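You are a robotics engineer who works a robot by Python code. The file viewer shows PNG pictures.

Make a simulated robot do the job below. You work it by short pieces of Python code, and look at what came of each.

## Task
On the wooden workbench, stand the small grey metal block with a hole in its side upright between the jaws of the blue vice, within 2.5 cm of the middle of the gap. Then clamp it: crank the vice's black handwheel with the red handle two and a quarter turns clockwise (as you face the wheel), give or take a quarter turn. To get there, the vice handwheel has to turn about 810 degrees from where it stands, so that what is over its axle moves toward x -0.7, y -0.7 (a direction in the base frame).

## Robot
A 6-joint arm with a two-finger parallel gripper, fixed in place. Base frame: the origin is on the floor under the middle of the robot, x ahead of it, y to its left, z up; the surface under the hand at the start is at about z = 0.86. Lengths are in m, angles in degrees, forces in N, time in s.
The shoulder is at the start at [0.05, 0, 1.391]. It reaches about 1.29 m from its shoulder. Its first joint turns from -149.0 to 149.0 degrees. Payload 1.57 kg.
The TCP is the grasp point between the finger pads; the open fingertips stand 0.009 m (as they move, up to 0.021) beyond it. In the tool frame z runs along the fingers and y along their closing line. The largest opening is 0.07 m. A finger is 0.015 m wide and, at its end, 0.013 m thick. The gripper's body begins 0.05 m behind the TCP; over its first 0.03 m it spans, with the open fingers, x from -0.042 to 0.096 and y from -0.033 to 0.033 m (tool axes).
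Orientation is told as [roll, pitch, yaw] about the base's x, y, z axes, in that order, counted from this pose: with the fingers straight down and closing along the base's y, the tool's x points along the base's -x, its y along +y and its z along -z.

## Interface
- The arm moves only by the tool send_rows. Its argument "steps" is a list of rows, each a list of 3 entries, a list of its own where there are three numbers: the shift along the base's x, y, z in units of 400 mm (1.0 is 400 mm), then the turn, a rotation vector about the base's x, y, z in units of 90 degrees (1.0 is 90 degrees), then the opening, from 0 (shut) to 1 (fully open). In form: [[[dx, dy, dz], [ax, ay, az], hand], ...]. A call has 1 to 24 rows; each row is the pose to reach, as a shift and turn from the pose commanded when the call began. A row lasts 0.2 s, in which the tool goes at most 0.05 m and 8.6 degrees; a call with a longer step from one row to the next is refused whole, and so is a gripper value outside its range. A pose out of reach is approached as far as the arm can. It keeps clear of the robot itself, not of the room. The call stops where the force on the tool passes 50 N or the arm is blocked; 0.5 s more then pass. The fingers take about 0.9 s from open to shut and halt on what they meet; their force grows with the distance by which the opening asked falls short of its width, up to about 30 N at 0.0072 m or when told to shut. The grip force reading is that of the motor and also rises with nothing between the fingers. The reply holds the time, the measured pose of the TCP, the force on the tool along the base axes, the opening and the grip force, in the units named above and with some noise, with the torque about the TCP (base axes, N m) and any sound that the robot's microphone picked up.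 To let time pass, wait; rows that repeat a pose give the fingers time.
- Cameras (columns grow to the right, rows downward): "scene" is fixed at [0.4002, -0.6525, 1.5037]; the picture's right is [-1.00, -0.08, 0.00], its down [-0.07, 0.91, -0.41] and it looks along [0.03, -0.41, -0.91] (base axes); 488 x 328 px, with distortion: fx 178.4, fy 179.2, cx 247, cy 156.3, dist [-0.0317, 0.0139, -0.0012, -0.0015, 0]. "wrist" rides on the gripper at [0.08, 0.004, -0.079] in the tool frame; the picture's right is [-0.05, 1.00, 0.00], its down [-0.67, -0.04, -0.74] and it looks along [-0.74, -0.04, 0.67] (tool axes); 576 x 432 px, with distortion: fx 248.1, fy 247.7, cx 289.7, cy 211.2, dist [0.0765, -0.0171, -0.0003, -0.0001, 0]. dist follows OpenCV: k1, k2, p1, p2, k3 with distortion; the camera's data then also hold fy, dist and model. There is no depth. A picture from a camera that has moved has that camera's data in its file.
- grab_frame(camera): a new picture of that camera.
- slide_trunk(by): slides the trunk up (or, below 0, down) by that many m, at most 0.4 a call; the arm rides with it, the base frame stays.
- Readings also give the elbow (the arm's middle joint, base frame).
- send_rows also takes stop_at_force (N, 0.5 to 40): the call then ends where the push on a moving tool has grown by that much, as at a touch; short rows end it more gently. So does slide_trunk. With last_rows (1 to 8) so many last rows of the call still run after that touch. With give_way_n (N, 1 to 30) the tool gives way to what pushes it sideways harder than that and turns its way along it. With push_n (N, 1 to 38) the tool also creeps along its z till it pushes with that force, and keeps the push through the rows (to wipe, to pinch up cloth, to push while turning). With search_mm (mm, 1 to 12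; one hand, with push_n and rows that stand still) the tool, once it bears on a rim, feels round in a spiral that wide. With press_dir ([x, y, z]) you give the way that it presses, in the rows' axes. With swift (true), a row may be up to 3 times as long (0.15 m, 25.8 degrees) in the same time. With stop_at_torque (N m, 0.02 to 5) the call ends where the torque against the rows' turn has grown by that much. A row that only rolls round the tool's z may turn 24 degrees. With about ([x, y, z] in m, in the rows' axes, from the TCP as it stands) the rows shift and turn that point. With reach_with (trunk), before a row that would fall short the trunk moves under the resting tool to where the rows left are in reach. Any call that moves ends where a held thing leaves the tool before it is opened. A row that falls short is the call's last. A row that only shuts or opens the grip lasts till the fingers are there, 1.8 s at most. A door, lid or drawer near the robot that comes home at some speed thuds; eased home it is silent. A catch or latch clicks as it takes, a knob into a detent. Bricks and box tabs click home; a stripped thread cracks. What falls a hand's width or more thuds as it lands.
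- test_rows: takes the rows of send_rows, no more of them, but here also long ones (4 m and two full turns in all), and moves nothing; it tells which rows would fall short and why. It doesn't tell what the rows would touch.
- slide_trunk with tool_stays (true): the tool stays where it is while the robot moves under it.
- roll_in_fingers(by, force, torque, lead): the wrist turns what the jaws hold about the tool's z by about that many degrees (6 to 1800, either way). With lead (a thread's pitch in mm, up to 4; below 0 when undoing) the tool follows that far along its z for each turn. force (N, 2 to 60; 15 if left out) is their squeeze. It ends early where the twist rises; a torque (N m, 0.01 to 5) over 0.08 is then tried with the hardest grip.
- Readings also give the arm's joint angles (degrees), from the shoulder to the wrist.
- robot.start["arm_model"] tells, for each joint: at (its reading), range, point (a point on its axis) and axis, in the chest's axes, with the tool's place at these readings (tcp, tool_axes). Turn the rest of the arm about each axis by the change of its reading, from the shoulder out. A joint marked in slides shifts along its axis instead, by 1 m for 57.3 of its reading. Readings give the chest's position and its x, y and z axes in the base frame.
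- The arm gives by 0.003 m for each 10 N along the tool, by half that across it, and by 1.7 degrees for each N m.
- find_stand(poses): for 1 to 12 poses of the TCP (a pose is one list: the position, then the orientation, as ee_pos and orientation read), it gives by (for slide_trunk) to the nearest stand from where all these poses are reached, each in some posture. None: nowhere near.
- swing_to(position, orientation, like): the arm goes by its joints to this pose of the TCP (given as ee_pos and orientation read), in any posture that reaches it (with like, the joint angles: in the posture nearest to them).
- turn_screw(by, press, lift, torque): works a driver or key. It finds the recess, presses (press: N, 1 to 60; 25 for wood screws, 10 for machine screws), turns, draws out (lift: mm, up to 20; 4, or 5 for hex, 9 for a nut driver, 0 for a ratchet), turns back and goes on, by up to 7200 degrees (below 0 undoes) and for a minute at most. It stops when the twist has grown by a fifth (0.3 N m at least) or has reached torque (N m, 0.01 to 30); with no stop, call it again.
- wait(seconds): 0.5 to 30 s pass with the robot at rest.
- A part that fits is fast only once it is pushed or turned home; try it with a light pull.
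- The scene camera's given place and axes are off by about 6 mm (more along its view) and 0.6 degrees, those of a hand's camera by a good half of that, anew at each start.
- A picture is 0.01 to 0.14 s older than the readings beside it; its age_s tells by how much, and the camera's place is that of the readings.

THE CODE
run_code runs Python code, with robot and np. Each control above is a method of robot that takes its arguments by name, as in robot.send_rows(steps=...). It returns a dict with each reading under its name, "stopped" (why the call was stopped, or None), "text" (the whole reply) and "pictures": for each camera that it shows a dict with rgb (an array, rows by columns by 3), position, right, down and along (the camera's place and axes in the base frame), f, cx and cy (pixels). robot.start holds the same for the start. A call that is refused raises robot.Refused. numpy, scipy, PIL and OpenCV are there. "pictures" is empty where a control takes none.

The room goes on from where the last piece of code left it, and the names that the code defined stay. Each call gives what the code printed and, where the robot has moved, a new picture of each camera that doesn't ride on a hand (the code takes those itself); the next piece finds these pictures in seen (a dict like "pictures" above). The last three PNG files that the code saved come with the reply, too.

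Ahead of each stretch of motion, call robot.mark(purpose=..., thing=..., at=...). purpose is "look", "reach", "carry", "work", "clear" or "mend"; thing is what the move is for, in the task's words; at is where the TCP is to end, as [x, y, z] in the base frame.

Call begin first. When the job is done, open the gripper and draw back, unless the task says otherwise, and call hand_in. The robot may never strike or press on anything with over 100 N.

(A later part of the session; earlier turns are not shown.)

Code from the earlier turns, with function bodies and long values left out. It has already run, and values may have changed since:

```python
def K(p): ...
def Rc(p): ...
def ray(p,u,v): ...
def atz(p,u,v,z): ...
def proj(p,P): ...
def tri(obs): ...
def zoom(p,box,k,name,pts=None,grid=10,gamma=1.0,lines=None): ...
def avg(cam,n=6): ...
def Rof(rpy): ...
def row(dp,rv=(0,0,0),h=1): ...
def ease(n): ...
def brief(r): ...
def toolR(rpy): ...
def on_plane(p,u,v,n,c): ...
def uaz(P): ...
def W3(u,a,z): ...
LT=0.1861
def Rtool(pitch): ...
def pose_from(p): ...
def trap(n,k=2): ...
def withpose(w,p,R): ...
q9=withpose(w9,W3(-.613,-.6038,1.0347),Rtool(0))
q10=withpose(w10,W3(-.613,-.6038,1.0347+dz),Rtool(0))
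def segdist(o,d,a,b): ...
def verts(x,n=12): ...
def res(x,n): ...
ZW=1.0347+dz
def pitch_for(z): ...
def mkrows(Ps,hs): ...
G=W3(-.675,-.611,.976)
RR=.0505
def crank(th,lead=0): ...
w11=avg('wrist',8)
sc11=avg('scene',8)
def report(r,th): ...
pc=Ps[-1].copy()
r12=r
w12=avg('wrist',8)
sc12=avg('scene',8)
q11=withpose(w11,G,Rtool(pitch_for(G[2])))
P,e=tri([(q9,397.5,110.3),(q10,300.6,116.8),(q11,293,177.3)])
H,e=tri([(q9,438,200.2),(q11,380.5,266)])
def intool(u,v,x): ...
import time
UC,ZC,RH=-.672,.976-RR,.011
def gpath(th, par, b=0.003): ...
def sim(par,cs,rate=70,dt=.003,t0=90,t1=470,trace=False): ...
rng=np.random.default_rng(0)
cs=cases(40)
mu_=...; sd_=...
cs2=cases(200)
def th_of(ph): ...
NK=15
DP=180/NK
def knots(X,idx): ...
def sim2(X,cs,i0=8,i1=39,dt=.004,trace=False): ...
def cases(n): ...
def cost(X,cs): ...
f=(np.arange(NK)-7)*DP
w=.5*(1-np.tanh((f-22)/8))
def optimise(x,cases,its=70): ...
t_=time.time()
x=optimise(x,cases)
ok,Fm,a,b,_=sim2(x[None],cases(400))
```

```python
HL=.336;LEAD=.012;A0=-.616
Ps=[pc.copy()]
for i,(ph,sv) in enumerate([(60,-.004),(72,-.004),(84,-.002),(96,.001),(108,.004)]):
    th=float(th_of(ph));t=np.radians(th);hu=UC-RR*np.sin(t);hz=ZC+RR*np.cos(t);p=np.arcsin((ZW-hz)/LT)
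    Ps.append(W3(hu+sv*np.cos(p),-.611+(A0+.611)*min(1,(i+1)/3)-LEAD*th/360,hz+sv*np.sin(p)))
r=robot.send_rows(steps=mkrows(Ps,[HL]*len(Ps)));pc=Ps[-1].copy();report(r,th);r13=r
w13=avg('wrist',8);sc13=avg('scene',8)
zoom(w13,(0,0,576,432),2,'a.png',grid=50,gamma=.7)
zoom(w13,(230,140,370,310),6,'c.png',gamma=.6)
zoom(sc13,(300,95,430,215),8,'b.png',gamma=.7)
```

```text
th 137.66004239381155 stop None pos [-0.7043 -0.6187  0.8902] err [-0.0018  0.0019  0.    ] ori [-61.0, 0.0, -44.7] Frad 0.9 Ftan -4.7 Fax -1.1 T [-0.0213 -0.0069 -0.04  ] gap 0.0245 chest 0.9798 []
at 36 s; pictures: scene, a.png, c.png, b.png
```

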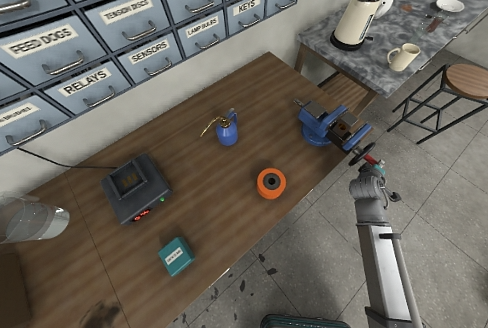

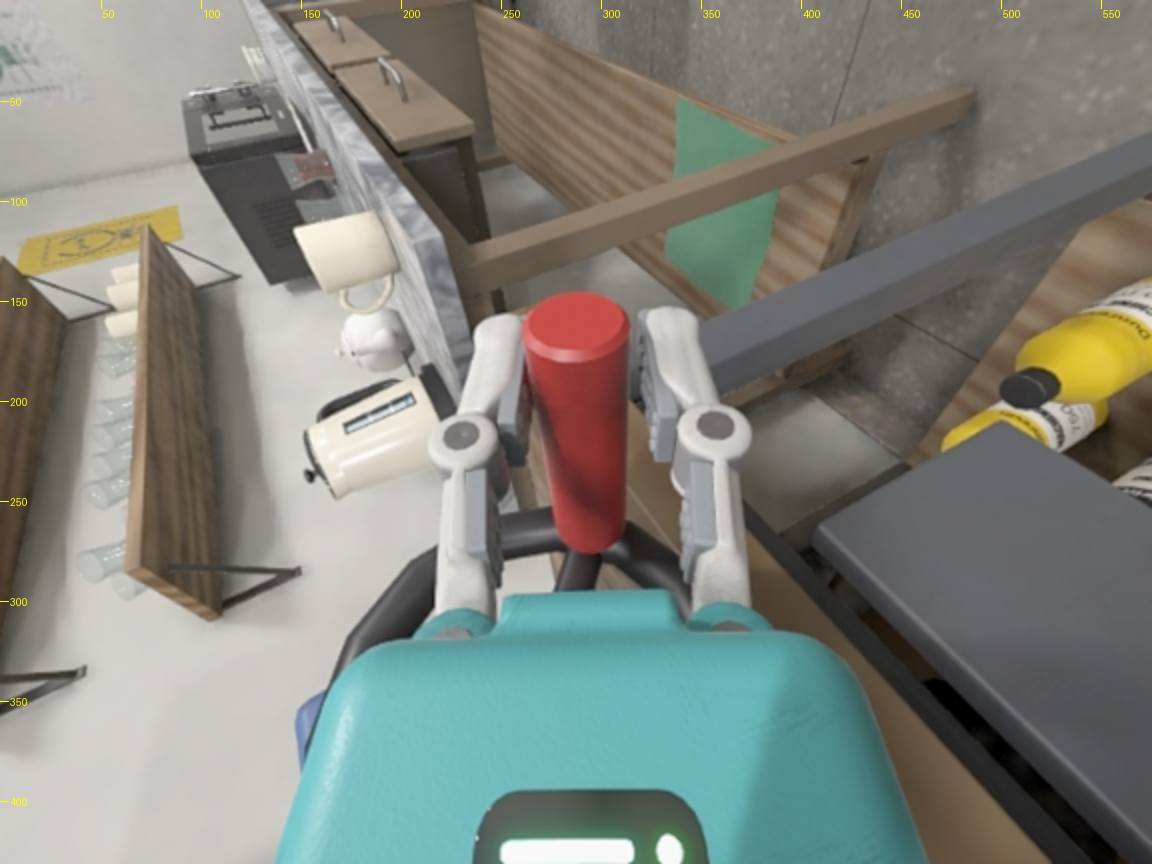

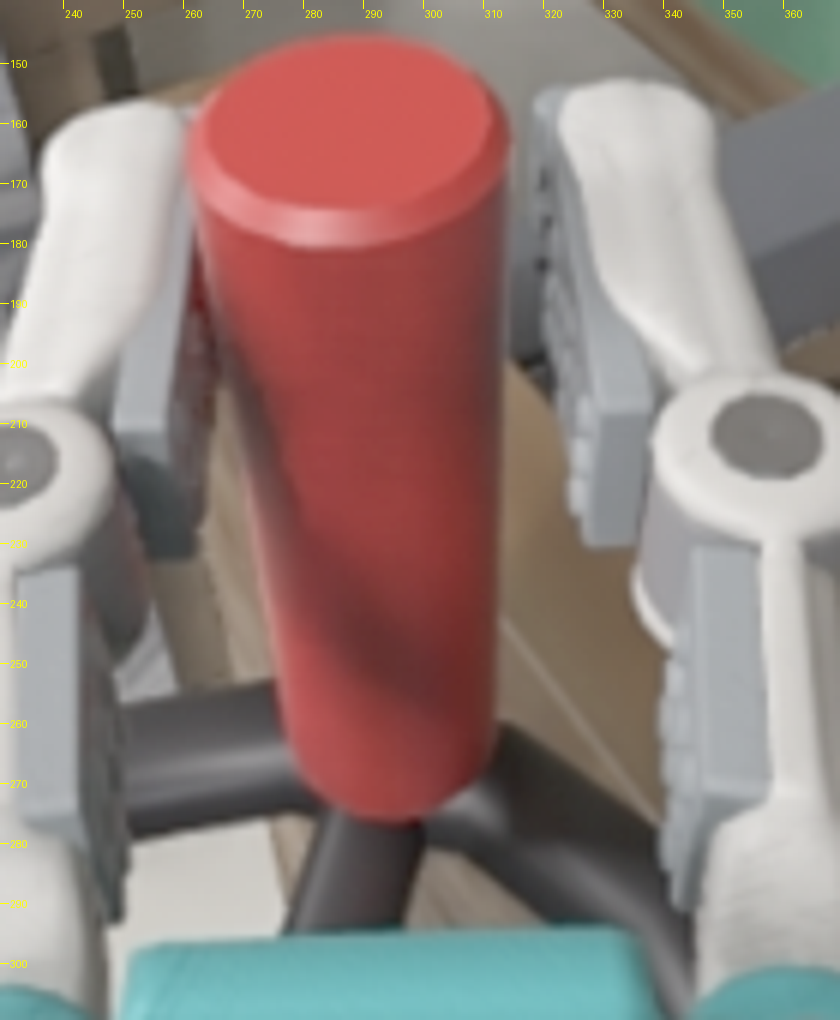

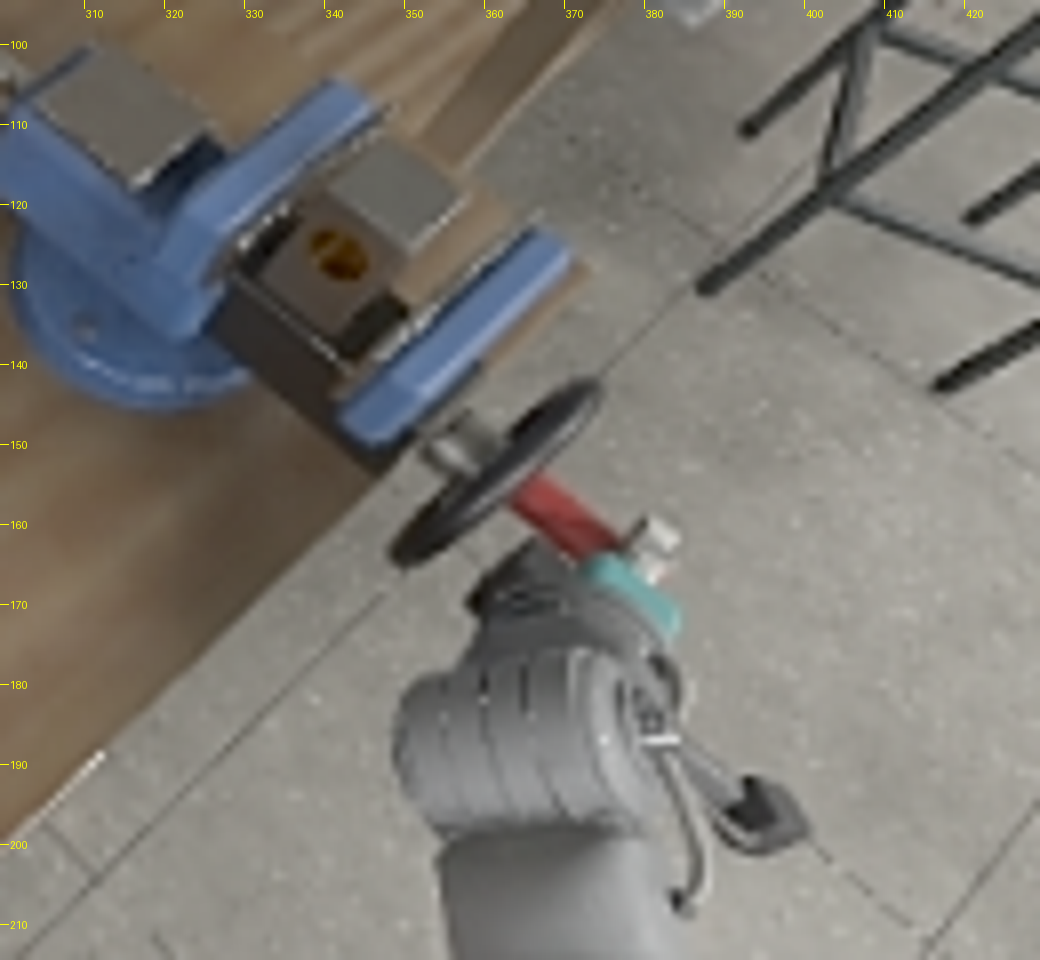

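```python
RH=.0106
def cases(n): return [rng.uniform(.14,.32,n),rng.uniform(.0028,.0042,n),rng.normal(0,.001,n),rng.normal(0,.0005,n),rng.normal(0,.0003,n),rng.uniform(.9,1.2,n),rng.uniform(3500,6700,n),rng.uniform(.05,.16,n),rng.uniform(-.015,.015,n),rng.uniform(3000,5000,n),rng.uniform(.02,.06,n)]
def cost(X,cs):
    ok,Fm,a,b,_=sim2(X,cs)
    J=np.where(ok,np.minimum(Fm,80),100)+np.minimum(4000*(np.maximum(-.010-a,0)+np.maximum(b-.012,0)),50)
    e=lambda Y:np.concatenate([-Y[:,-1:],Y,-Y[:,:1]],1)
    reg=sum((np.diff(e(Y),2,axis=1)**2).sum(1) for Y in (X[:,:NK],X[:,NK:]))*1e6
    return (J**2).mean(1)**(1/2)+.04*reg+.02*(X[:,NK:]**2).sum(1)*1e6+.003*(X[:,:NK]**2).sum(1)*1e6
x0=np.r_[[1,0,-1,-1,-1,0,1,3,6,9.5,6.5,1.5,-2,-3,-2],[2,2,2,2.5,3,4,5,5,4.5,-1,-1,-.5,-.5,-1,-1.5]]*1e-3
x=optimise(x0,cases,80)
print(np.c_[f,x[:NK]*1e3,x[NK:]*1e3].round(1))
for xx in (x0,x):
    ok,Fm,a,b,tr=sim2(xx[None],cases(400),trace=True);print(ok.mean(),np.percentile(Fm,[50,90,99,100]),np.percentile(a,[0,10,50]),np.percentile(b,[50,90,100]))
for i,th_,F,sv in tr: print(i,i*DP,round(float(th_of(i*DP))),np.median(th_).round(),np.percentile(F,[10,50,90]).round(),(np.median(sv)*1e3).round(1))
```

```text
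0 47.9
10 41.1
20 40.6
30 40.6
40 38.1
50 41.1
60 39.1
70 37.7
[[-84.    4.3  -1.1]
 [-72.    1.4  -1. ]
 [-60.   -1.1  -0.5]
 [-48.   -1.5   0.5]
 [-36.    0.5   3. ]
 [-24.    1.6   4.9]
 [-12.    1.3   5.8]
 [  0.    1.7   5.8]
 [ 12.    4.2   4.2]
 [ 24.    8.4  -1.3]
 [ 36.    6.6  -1.2]
 [ 48.    1.2   0.2]
 [ 60.   -3.8   0.8]
 [ 72.   -6.8   1.1]
 [ 84.   -6.9   1. ]]
1.0 [ 34.4624  57.1593  96.6444 137.1735] [-0.0302 -0.014  -0.0092] [0.0105 0.013  0.0195]
1.0 [24.4949 31.8866 52.5212 95.7483] [-0.0258 -0.0115 -0.0093] [0.0112 0.0129 0.0204]
9 108.0 138 127.0 [ 5.  8. 11.] -1.9
10 120.0 152 141.0 [ 6.  7. 10.] 1.7
11 132.0 166 155.0 [5. 7. 9.] 3.5
12 144.0 178 170.0 [5. 7. 8.] 2.0
13 156.0 190 185.0 [ 7.  9. 12.] -0.6
14 168.0 201 198.0 [ 9. 12. 18.] -3.1
15 180.0 212 210.0 [11. 17. 25.] -5.4
16 192.0 222 220.0 [12. 17. 25.] -7.3
17 204.0 232 225.0 [0. 0. 5.] -4.3
18 216.0 241 229.0 [ 6. 10. 18.] -0.7
19 228.0 251 240.0 [ 5.  9. 18.] 1.6
20 240.0 260 251.0 [ 3.  5. 12.] 4.5
21 252.0 269 260.0 [ 3.  5. 10.] 7.1
22 264.0 279 269.0 [ 5.  7. 12.] 9.1
23 276.0 288 279.0 [ 8. 11. 15.] 8.3
24 288.0 298 288.0 [ 6.  8. 11.] 4.5
25 300.0 307 298.0 [5. 7. 9.] 0.9
26 312.0 317 309.0 [5. 6. 8.] -1.0
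27 324.0 328 321.0 [5. 6. 8.] 0.4
28 336.0 338 334.0 [ 6.  8. 11.] 3.1
29 348.0 350 347.0 [ 9. 13. 18.] 5.7
30 360.0 361 360.0 [13. 18. 25.] 8.1
31 372.0 374 372.0 [14. 20. 27.] 10.2
32 384.0 387 378.0 [0. 0. 4.] 5.7
33 396.0 401 386.0 [ 9. 13. 20.] 2.1
34 408.0 416 402.0 [ 8. 15. 24.] -0.6
35 420.0 432 419.0 [ 4. 10. 22.] -3.4
36 432.0 449 436.0 [ 4.  8. 21.] -6.0
37 444.0 466 452.0 [ 7. 14. 24.] -8.2
38 456.0 482 469.0 [ 9. 12. 17.] -5.8
39 468.0 498 485.0 [ 7.  9. 12.] -1.8
at 36 s; pictures: none, as the robot has not moved
```

```python
def go(i0,i1):
    global pc
    idx=np.arange(i0,i1+1);ku,kz=knots(x,idx);ths=th_of(idx*DP)
    Ps=[W3(u,A0-LEAD*t/360,z) for u,z,t in zip(ku,kz,ths)]
    r=robot.send_rows(steps=mkrows(Ps,[HL]*len(Ps)));pc=Ps[-1].copy();report(r,ths[-1]);return r
def look():
    w=avg('wrist',6);c=avg('scene',8)
    zoom(w,(0,0,576,432),2,'a.png',grid=50,gamma=.7)
    zoom(w,(230,120,370,290),6,'c.png',gamma=.6)
    zoom(c,(285,90,415,210),8,'b.png',gamma=.7)
    return w,c
r14=go(10,22);w14,sc14=look()
```

```text
th 278.6754352922415 stop None pos [-0.6117 -0.6246  0.9324] err [ 0.0024  0.0007 -0.0017] ori [-75.1, 0.1, -44.7] Frad 6.5 Ftan -7.8 Fax 1.0 T [ 0.0125 -0.2405  0.01  ] gap 0.025 chest 0.9798 []
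at 39 s; pictures: scene, a.png, c.png, b.png
```

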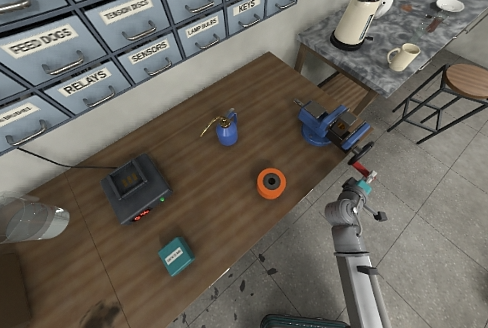

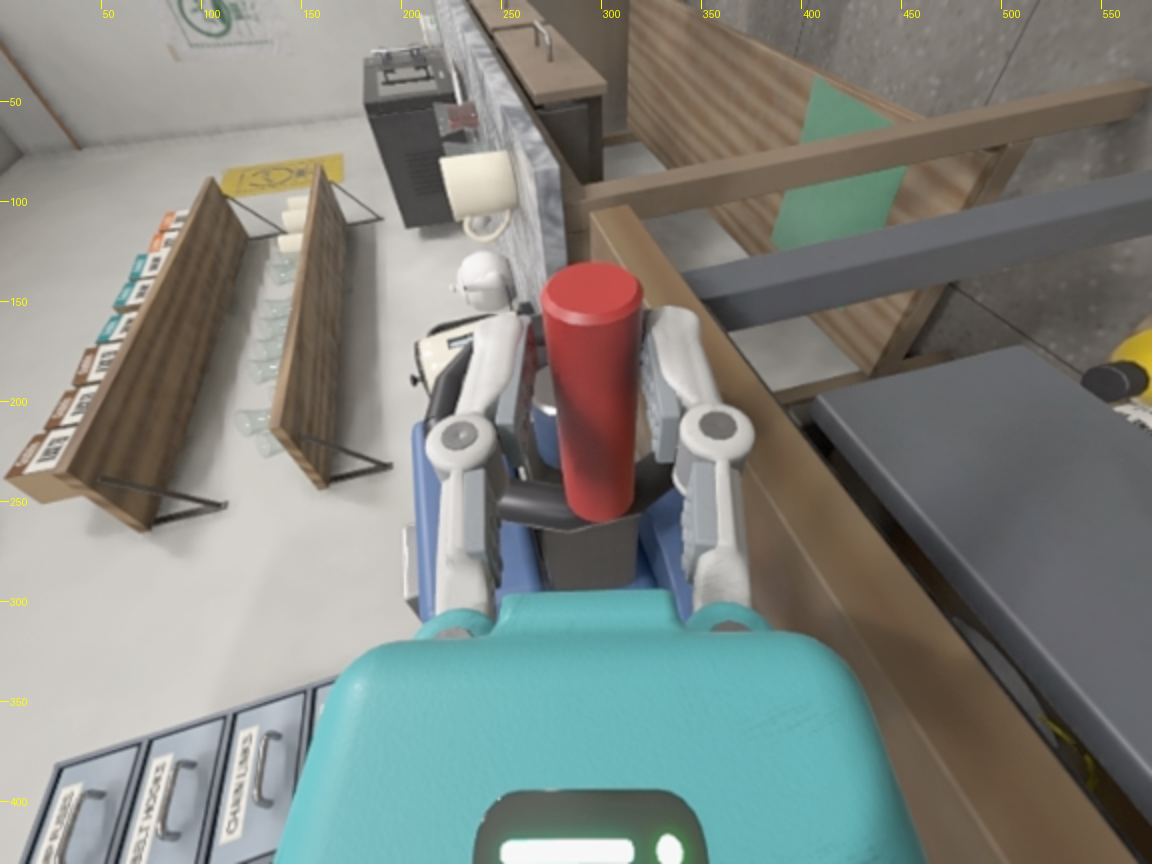

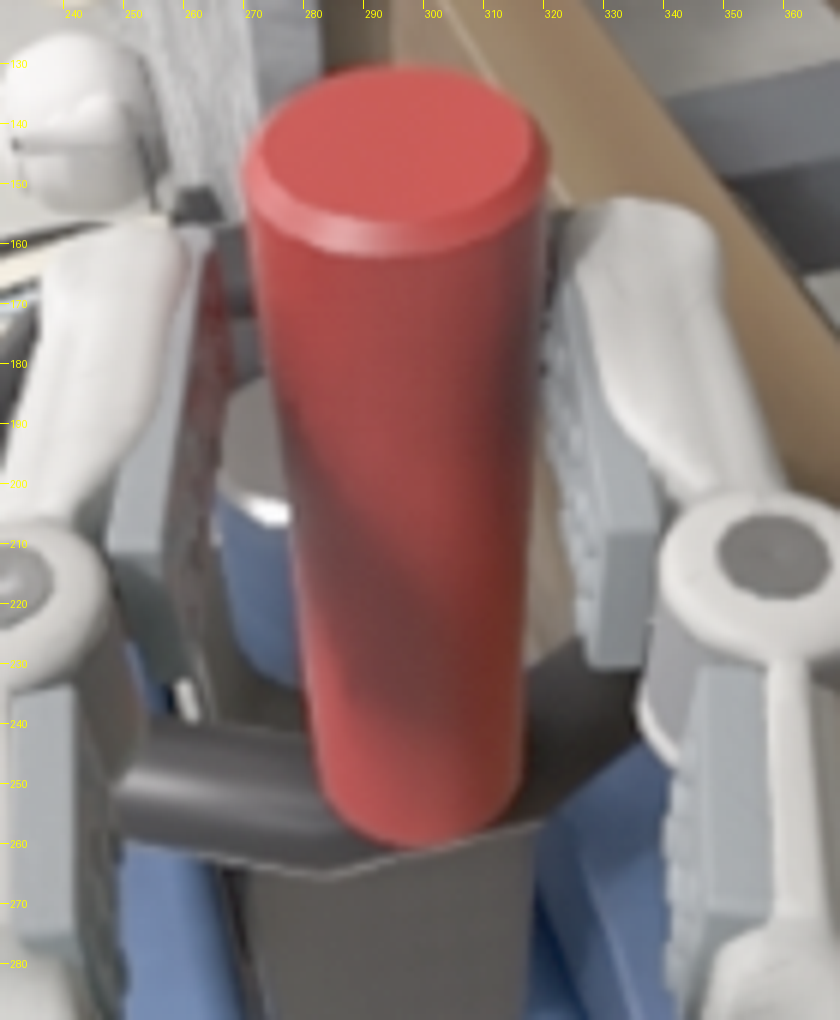

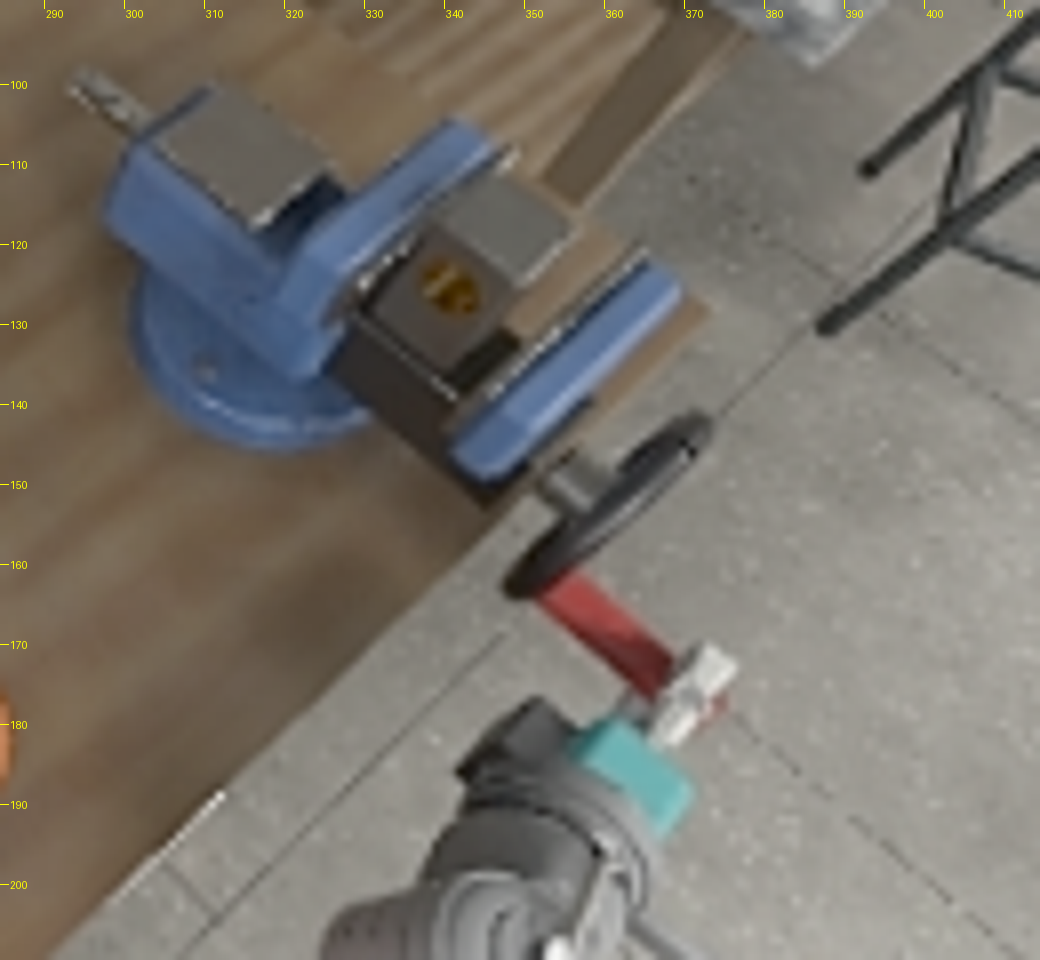

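```python
r15=go(23,41);w15,sc15=look()
zoom(sc15,(315,95,385,165),14,'c.png',gamma=.6,grid=5)
```

```text
th 525.8784853816894 stop None pos [-0.6816 -0.6334  0.8774] err [ 0.0004  0.0001 -0.0001] ori [-56.4, -0.1, -44.8] Frad -2.6 Ftan -4.3 Fax -0.7 T [ 0.021  -0.0355 -0.03  ] gap 0.0245 chest 0.9798 []
at 44 s; pictures: scene, a.png, b.png, c.png
```

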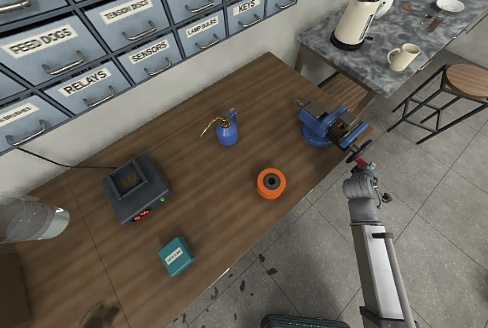

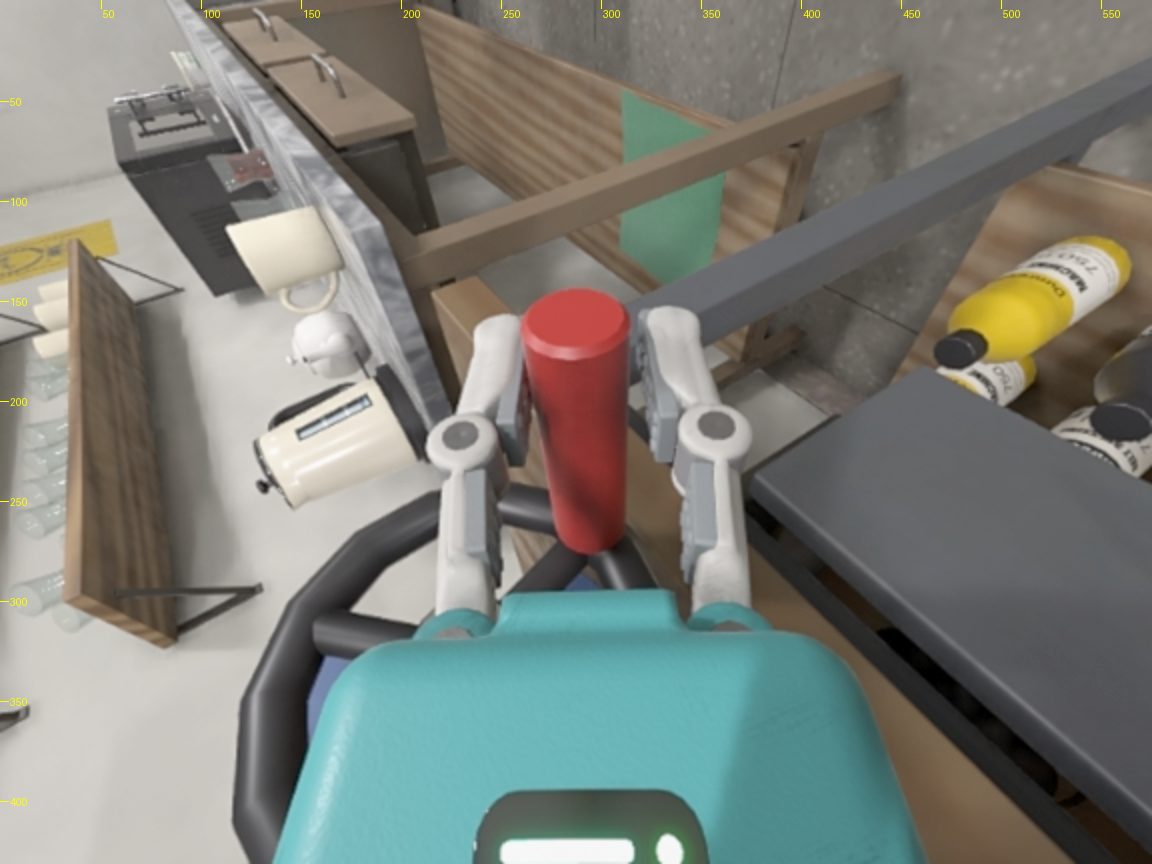

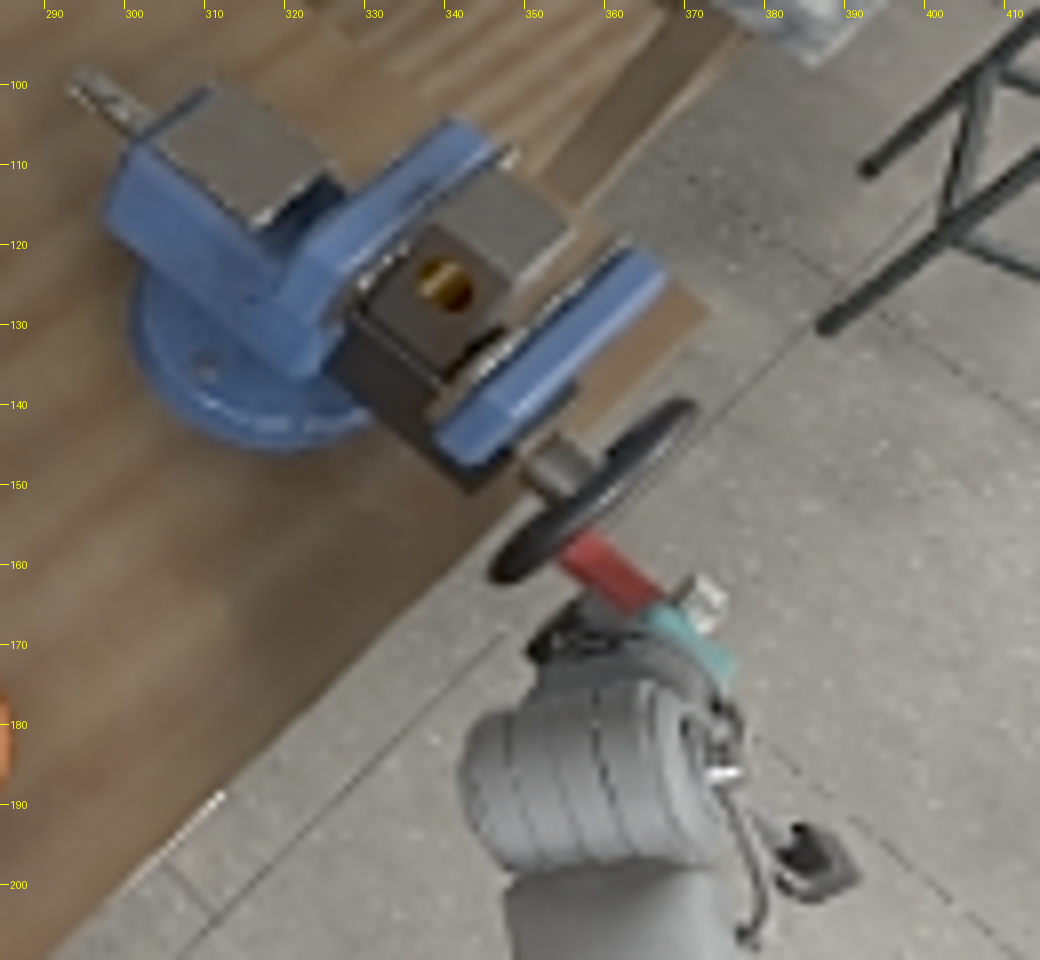

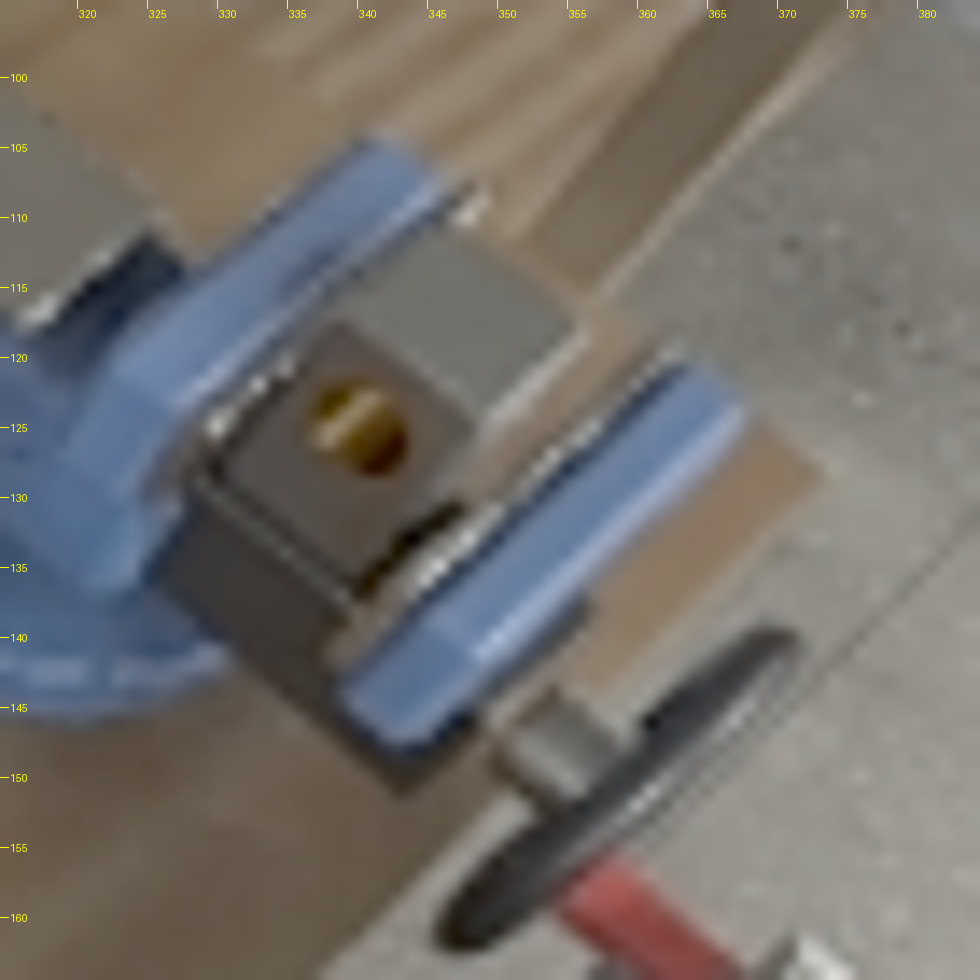

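```python
r16=go(42,64);w16,sc16=look()
zoom(sc16,(315,95,385,165),14,'c.png',gamma=.6,grid=5)
```

```text
th 776.2516796509786 stop None pos [-0.7168 -0.6399  0.9551] err [-0.005  0.002  0.001] ori [-82.1, 0.1, -44.4] Frad 20.1 Ftan -8.2 Fax -1.3 T [-0.0295 -0.1695 -0.02  ] gap 0.0264 chest 0.9799 []
at 49 s; pictures: scene, a.png, b.png, c.png
```

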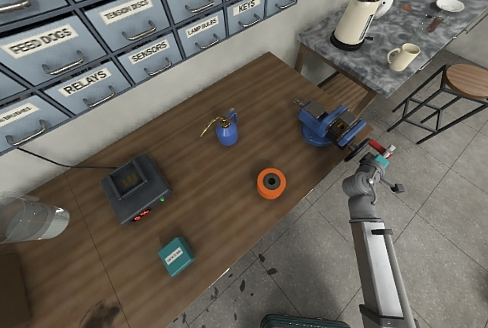

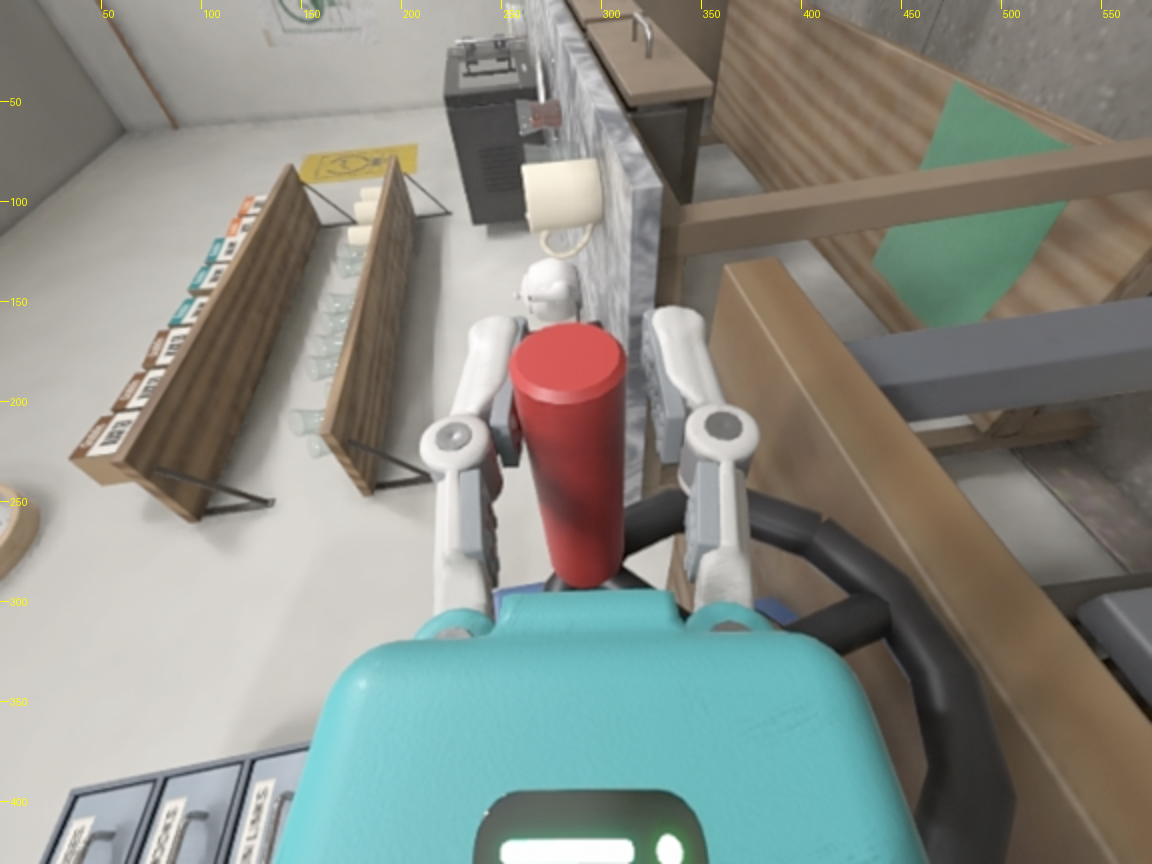

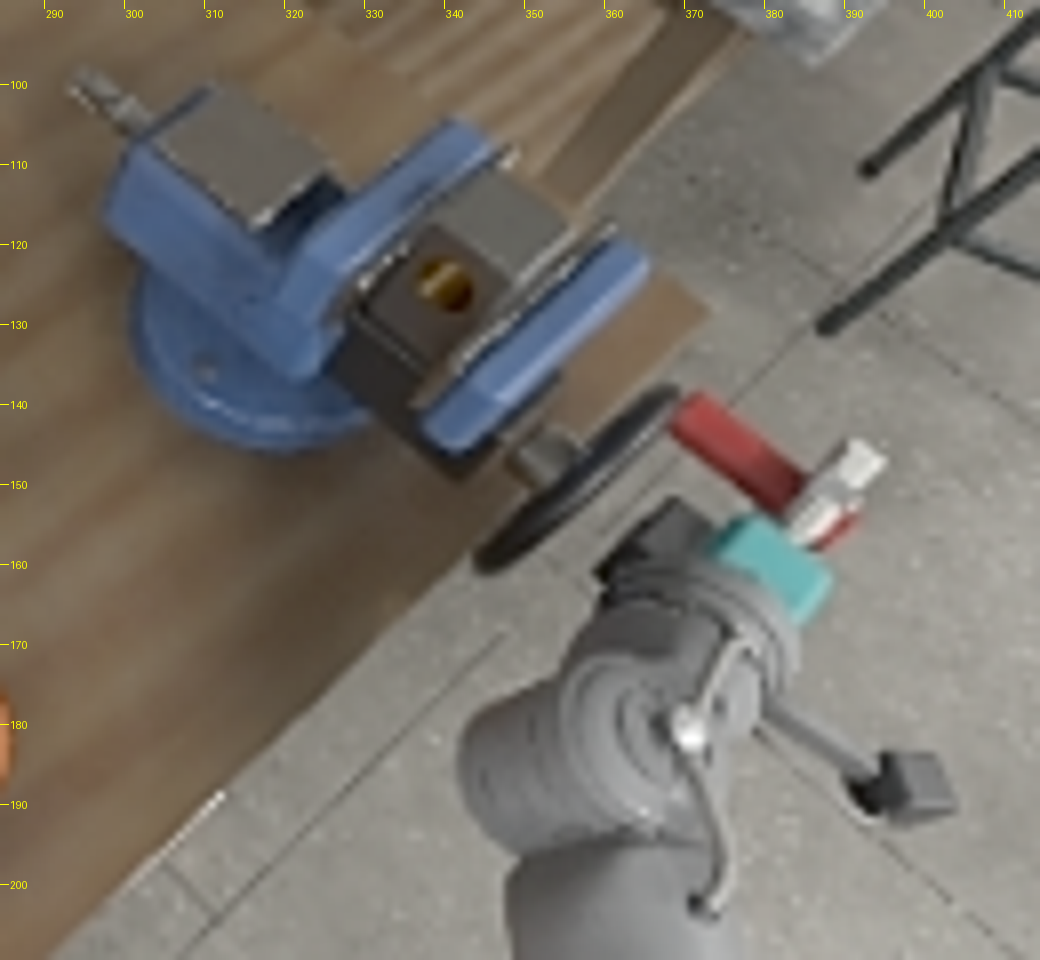

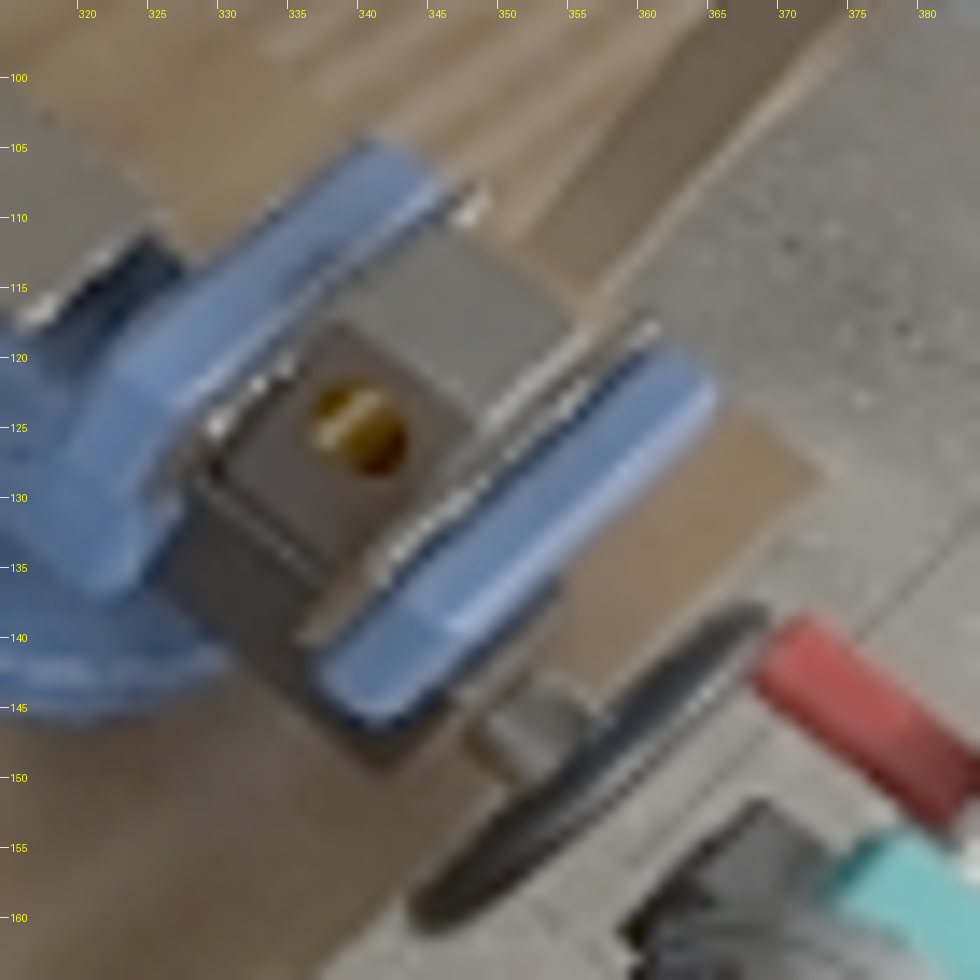

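```python
def axle_torque(r):
    p=uaz(np.array(r['ee_pos']));F=uaz(np.array(r['wrist_force']));T=uaz(np.array(r['ft_torque']))
    return (p[2]-ZC)*F[0]-(p[0]-UC)*F[2]+T[1]
def nom(th,sv):
    t=np.radians(th);hu=UC-RR*np.sin(t);hz=ZC+RR*np.cos(t);p=np.arcsin((ZW-hz)/LT)
    return W3(hu+sv*np.cos(p),A0-LEAD*th/360,hz+sv*np.sin(p))
def wheel_angle(r):
    p=uaz(np.array(r['ee_pos']));pit=np.radians(90+r['orientation'][0]);n=(r['finger_gap']-.021)/2
    c=(-(p[0]-UC)*np.sin(pit)+(p[2]-ZC)*np.cos(pit)+n)/RR
    return 720+np.degrees(np.arccos(c)+pit)
print([round(axle_torque(q),2) for q in (r12,r13,r14,r15,r16)],wheel_angle(r16))
Ps=[nom(t,sv) for t,sv in [(789,-.003),(801,-.005),(813,-.005)]]
r=robot.send_rows(steps=mkrows(Ps,[HL]*len(Ps)));pc=Ps[-1].copy();report(r,813);r17=r
print(axle_torque(r),wheel_angle(r))
w17,sc17=look()
zoom(sc17,(315,95,385,165),14,'c.png',gamma=.6,grid=5)
```

```text
[np.float64(0.29), np.float64(0.22), np.float64(0.22), np.float64(0.17), np.float64(0.28)] 768.7838687097244
th 813 stop None pos [-0.7274 -0.6425  0.9213] err [-0.0003  0.0006 -0.    ] ori [-71.7, 0.2, -44.7] Frad -0.0 Ftan -1.8 Fax 0.4 T [-0.077   0.1066 -0.03  ] gap 0.0257 chest 0.98 []
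0.20670161601700454 810.0998450353975
at 50 s; pictures: scene, a.png, b.png, c.png
```

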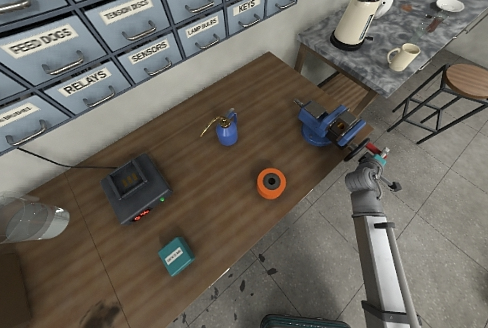

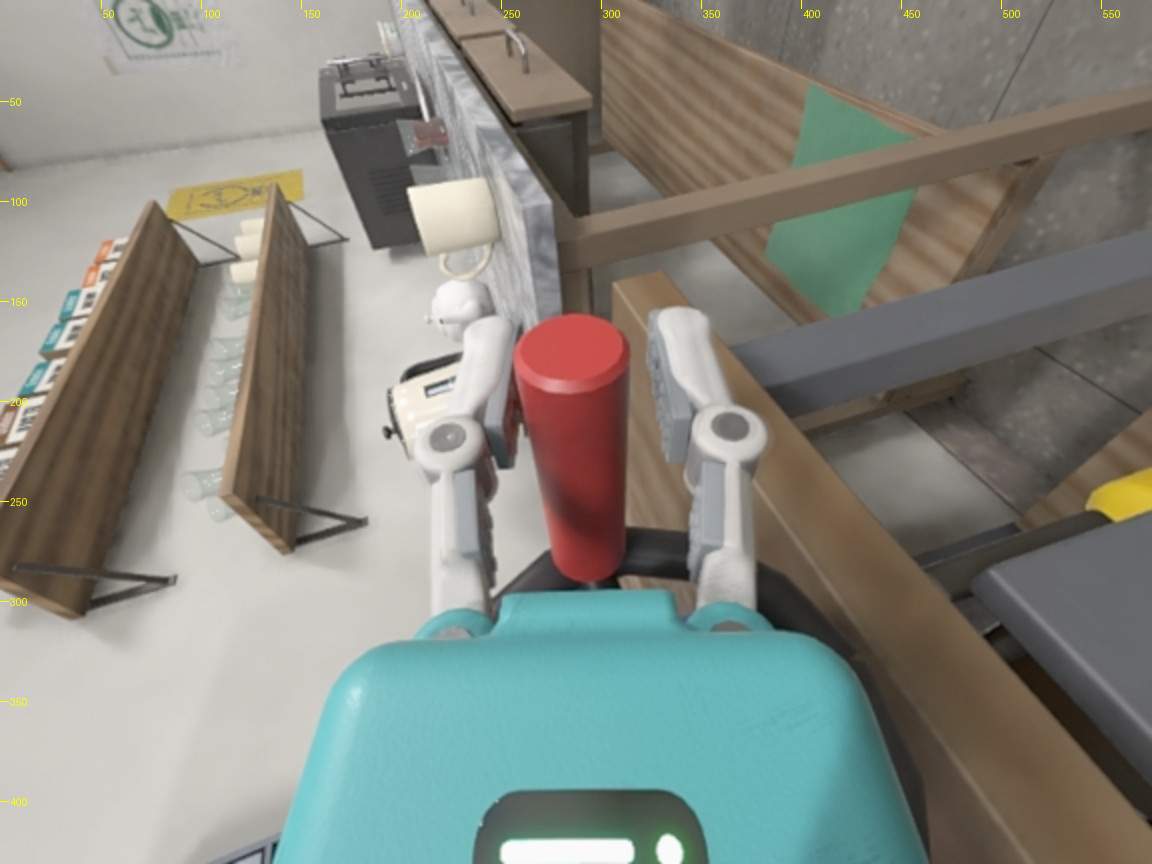

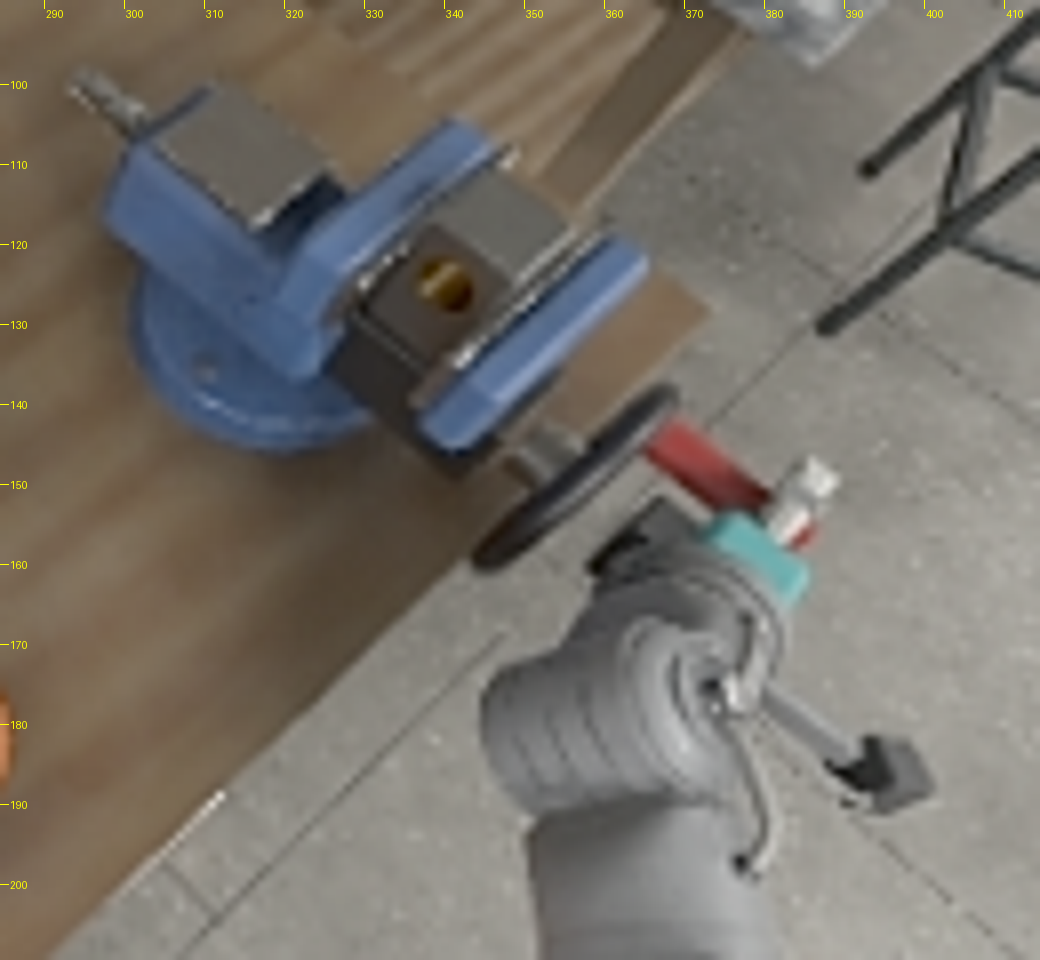

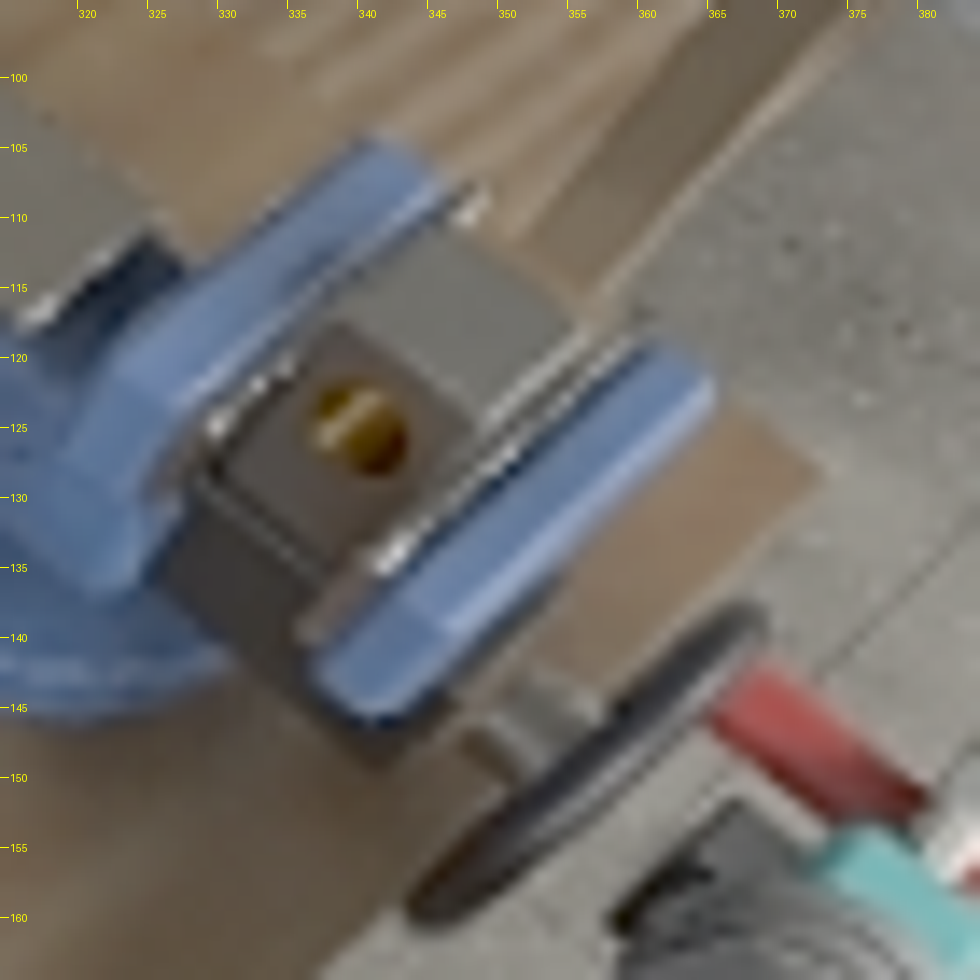

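```python
from scipy.ndimage import map_coordinates
def profile(c,aa,us,z,chan):
    im=c['rgb'].astype(float);im=(im[...,2]-im[...,0])/(im.sum(-1)+30) if chan=='blue' else im.mean(-1)
    P=np.array([[W3(u,a,z) for a in aa] for u in us]).reshape(-1,3);uv=proj(c,P)
    return map_coordinates(im,[uv[:,1],uv[:,0]],order=3).reshape(len(us),-1).mean(0)
aa=np.arange(-.85,-.69,.0002)
def jawpos(c):
    im=c['rgb'].astype(float);pr=profile(c,aa,np.linspace(-.715,-.635,60),1.004,'grey');b=profile(c,aa,np.linspace(-.715,-.635,60),1.004,'blue')
    m=(aa>-.79);i=np.where(m&(b>.08))[0][0];return aa[i-1]+.0002*(.08-b[i-1])/(b[i]-b[i-1])
for t,c in [(0,sc11),(57,sc12),(135,sc13),(274,sc14),(522,sc15),(769,sc16),(810,sc17)]: print(t,round(jawpos(c),5),round(jawpos(c)+.012*t/360,5))
for c in (sc15,sc16,sc17):
    a2=np.arange(-.83,-.75,.002);print(profile(c,a2,np.linspace(-.685,-.66,20),1.019,'grey').round())
print(a2)
```

```text
0 -0.73809 -0.73809
57 -0.73922 -0.73732
135 -0.74212 -0.73762
274 -0.74655 -0.73742
522 -0.7551 -0.7377
769 -0.76311 -0.73748
810 -0.76406 -0.73706
[ 65.  58.  63.  73.  65.  50.  49.  55.  60.  63.  64.  64.  64.  64.
  64.  64.  65.  65.  64.  65.  65.  65.  66.  66.  66.  65.  61.  74.
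 111. 120.  96.  77.  73.  74.  64.  59.  81.  82.  46.  39.]
[ 65.  58.  64.  73.  65.  50.  49.  55.  60.  64.  65.  64.  64.  64.
  64.  64.  65.  65.  64.  65.  65.  65.  66.  66.  66.  65.  61.  76.
 111. 108.  68.  44.  69.  87.  53.  32.  59.  79.  82.  82.]
[ 65.  58.  64.  73.  65.  50.  49.  55.  60.  63.  64.  64.  64.  64.
  64.  64.  64.  65.  65.  65.  65.  65.  66.  66.  66.  65.  61.  77.
 112. 102.  55.  44.  74.  68.  35.  44.  71.  83.  83.  82.]
[-0.83  -0.828 -0.826 -0.824 -0.822 -0.82  -0.818 -0.816 -0.814 -0.812
 -0.81  -0.808 -0.806 -0.804 -0.802 -0.8   -0.798 -0.796 -0.794 -0.792
 -0.79  -0.788 -0.786 -0.784 -0.782 -0.78  -0.778 -0.776 -0.774 -0.772
 -0.77  -0.768 -0.766 -0.764 -0.762 -0.76  -0.758 -0.756 -0.754 -0.752]
at 50 s; pictures: none, as the robot has not moved
```

```python
plan=[(821,-.003),(829,-.001),(837,.001),(845,.003),(853,.004),(860,.004)]
Ps=[nom(t,sv) for t,sv in plan]
r=robot.send_rows(steps=mkrows(Ps,[HL]*len(Ps)),stop_at_force=14)
pc=Ps[-1].copy() if r['stopped'] is None else np.array(r['ee_pos'])
report(r,wheel_angle(r));r18=r
print(r['text']);print(axle_torque(r),wheel_angle(r))
w18,sc18=look();print(jawpos(sc18),jawpos(sc18)+.012*wheel_angle(r)/360)
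zoom(sc18,(315,95,385,165),14,'c.png',gamma=.6,grid=5)
```

```text
th 855.8824770690104 stop None pos [-0.7026 -0.6444  0.89  ] err [-0.0016  0.0002  0.0012] ori [-60.7, 0.0, -44.5] Frad 0.7 Ftan -4.2 Fax 0.5 T [-0.0288 -0.0705 -0.04  ] gap 0.0241 chest 0.9802 []
time: 52.5
ee_pos: [-0.0345, -0.9528, 0.89]
orientation: [-60.7, 0.0, -44.5]
wrist_force: [-2.8, -2.1, 2.4]
ft_torque: [0.03, -0.07, -0.04]
finger_gap: 0.0241
gripper_force: 1.7
joint angles: [88.0, 0.0, 10.2, 10.2, -52.3, -53.2, -24.8]
elbow: [0.0761, -0.7388, 0.981]
joints allow a turn about the tool's z of: [190.0, -140.0]
trunk travel left (down, up): [-0.475, 0.495]
chest position: [0.0002, 0.0007, 0.9802]
chest axes: [[1.0, 0.0, 0.0003], [0.0, 1.0, 0.0], [-0.0003, 0.0, 1.0]]
0.12590653278348735 855.8824770690104
-0.7641270013723231 -0.7355975854700227
at 53 s; pictures: scene, a.png, b.png, c.png
```

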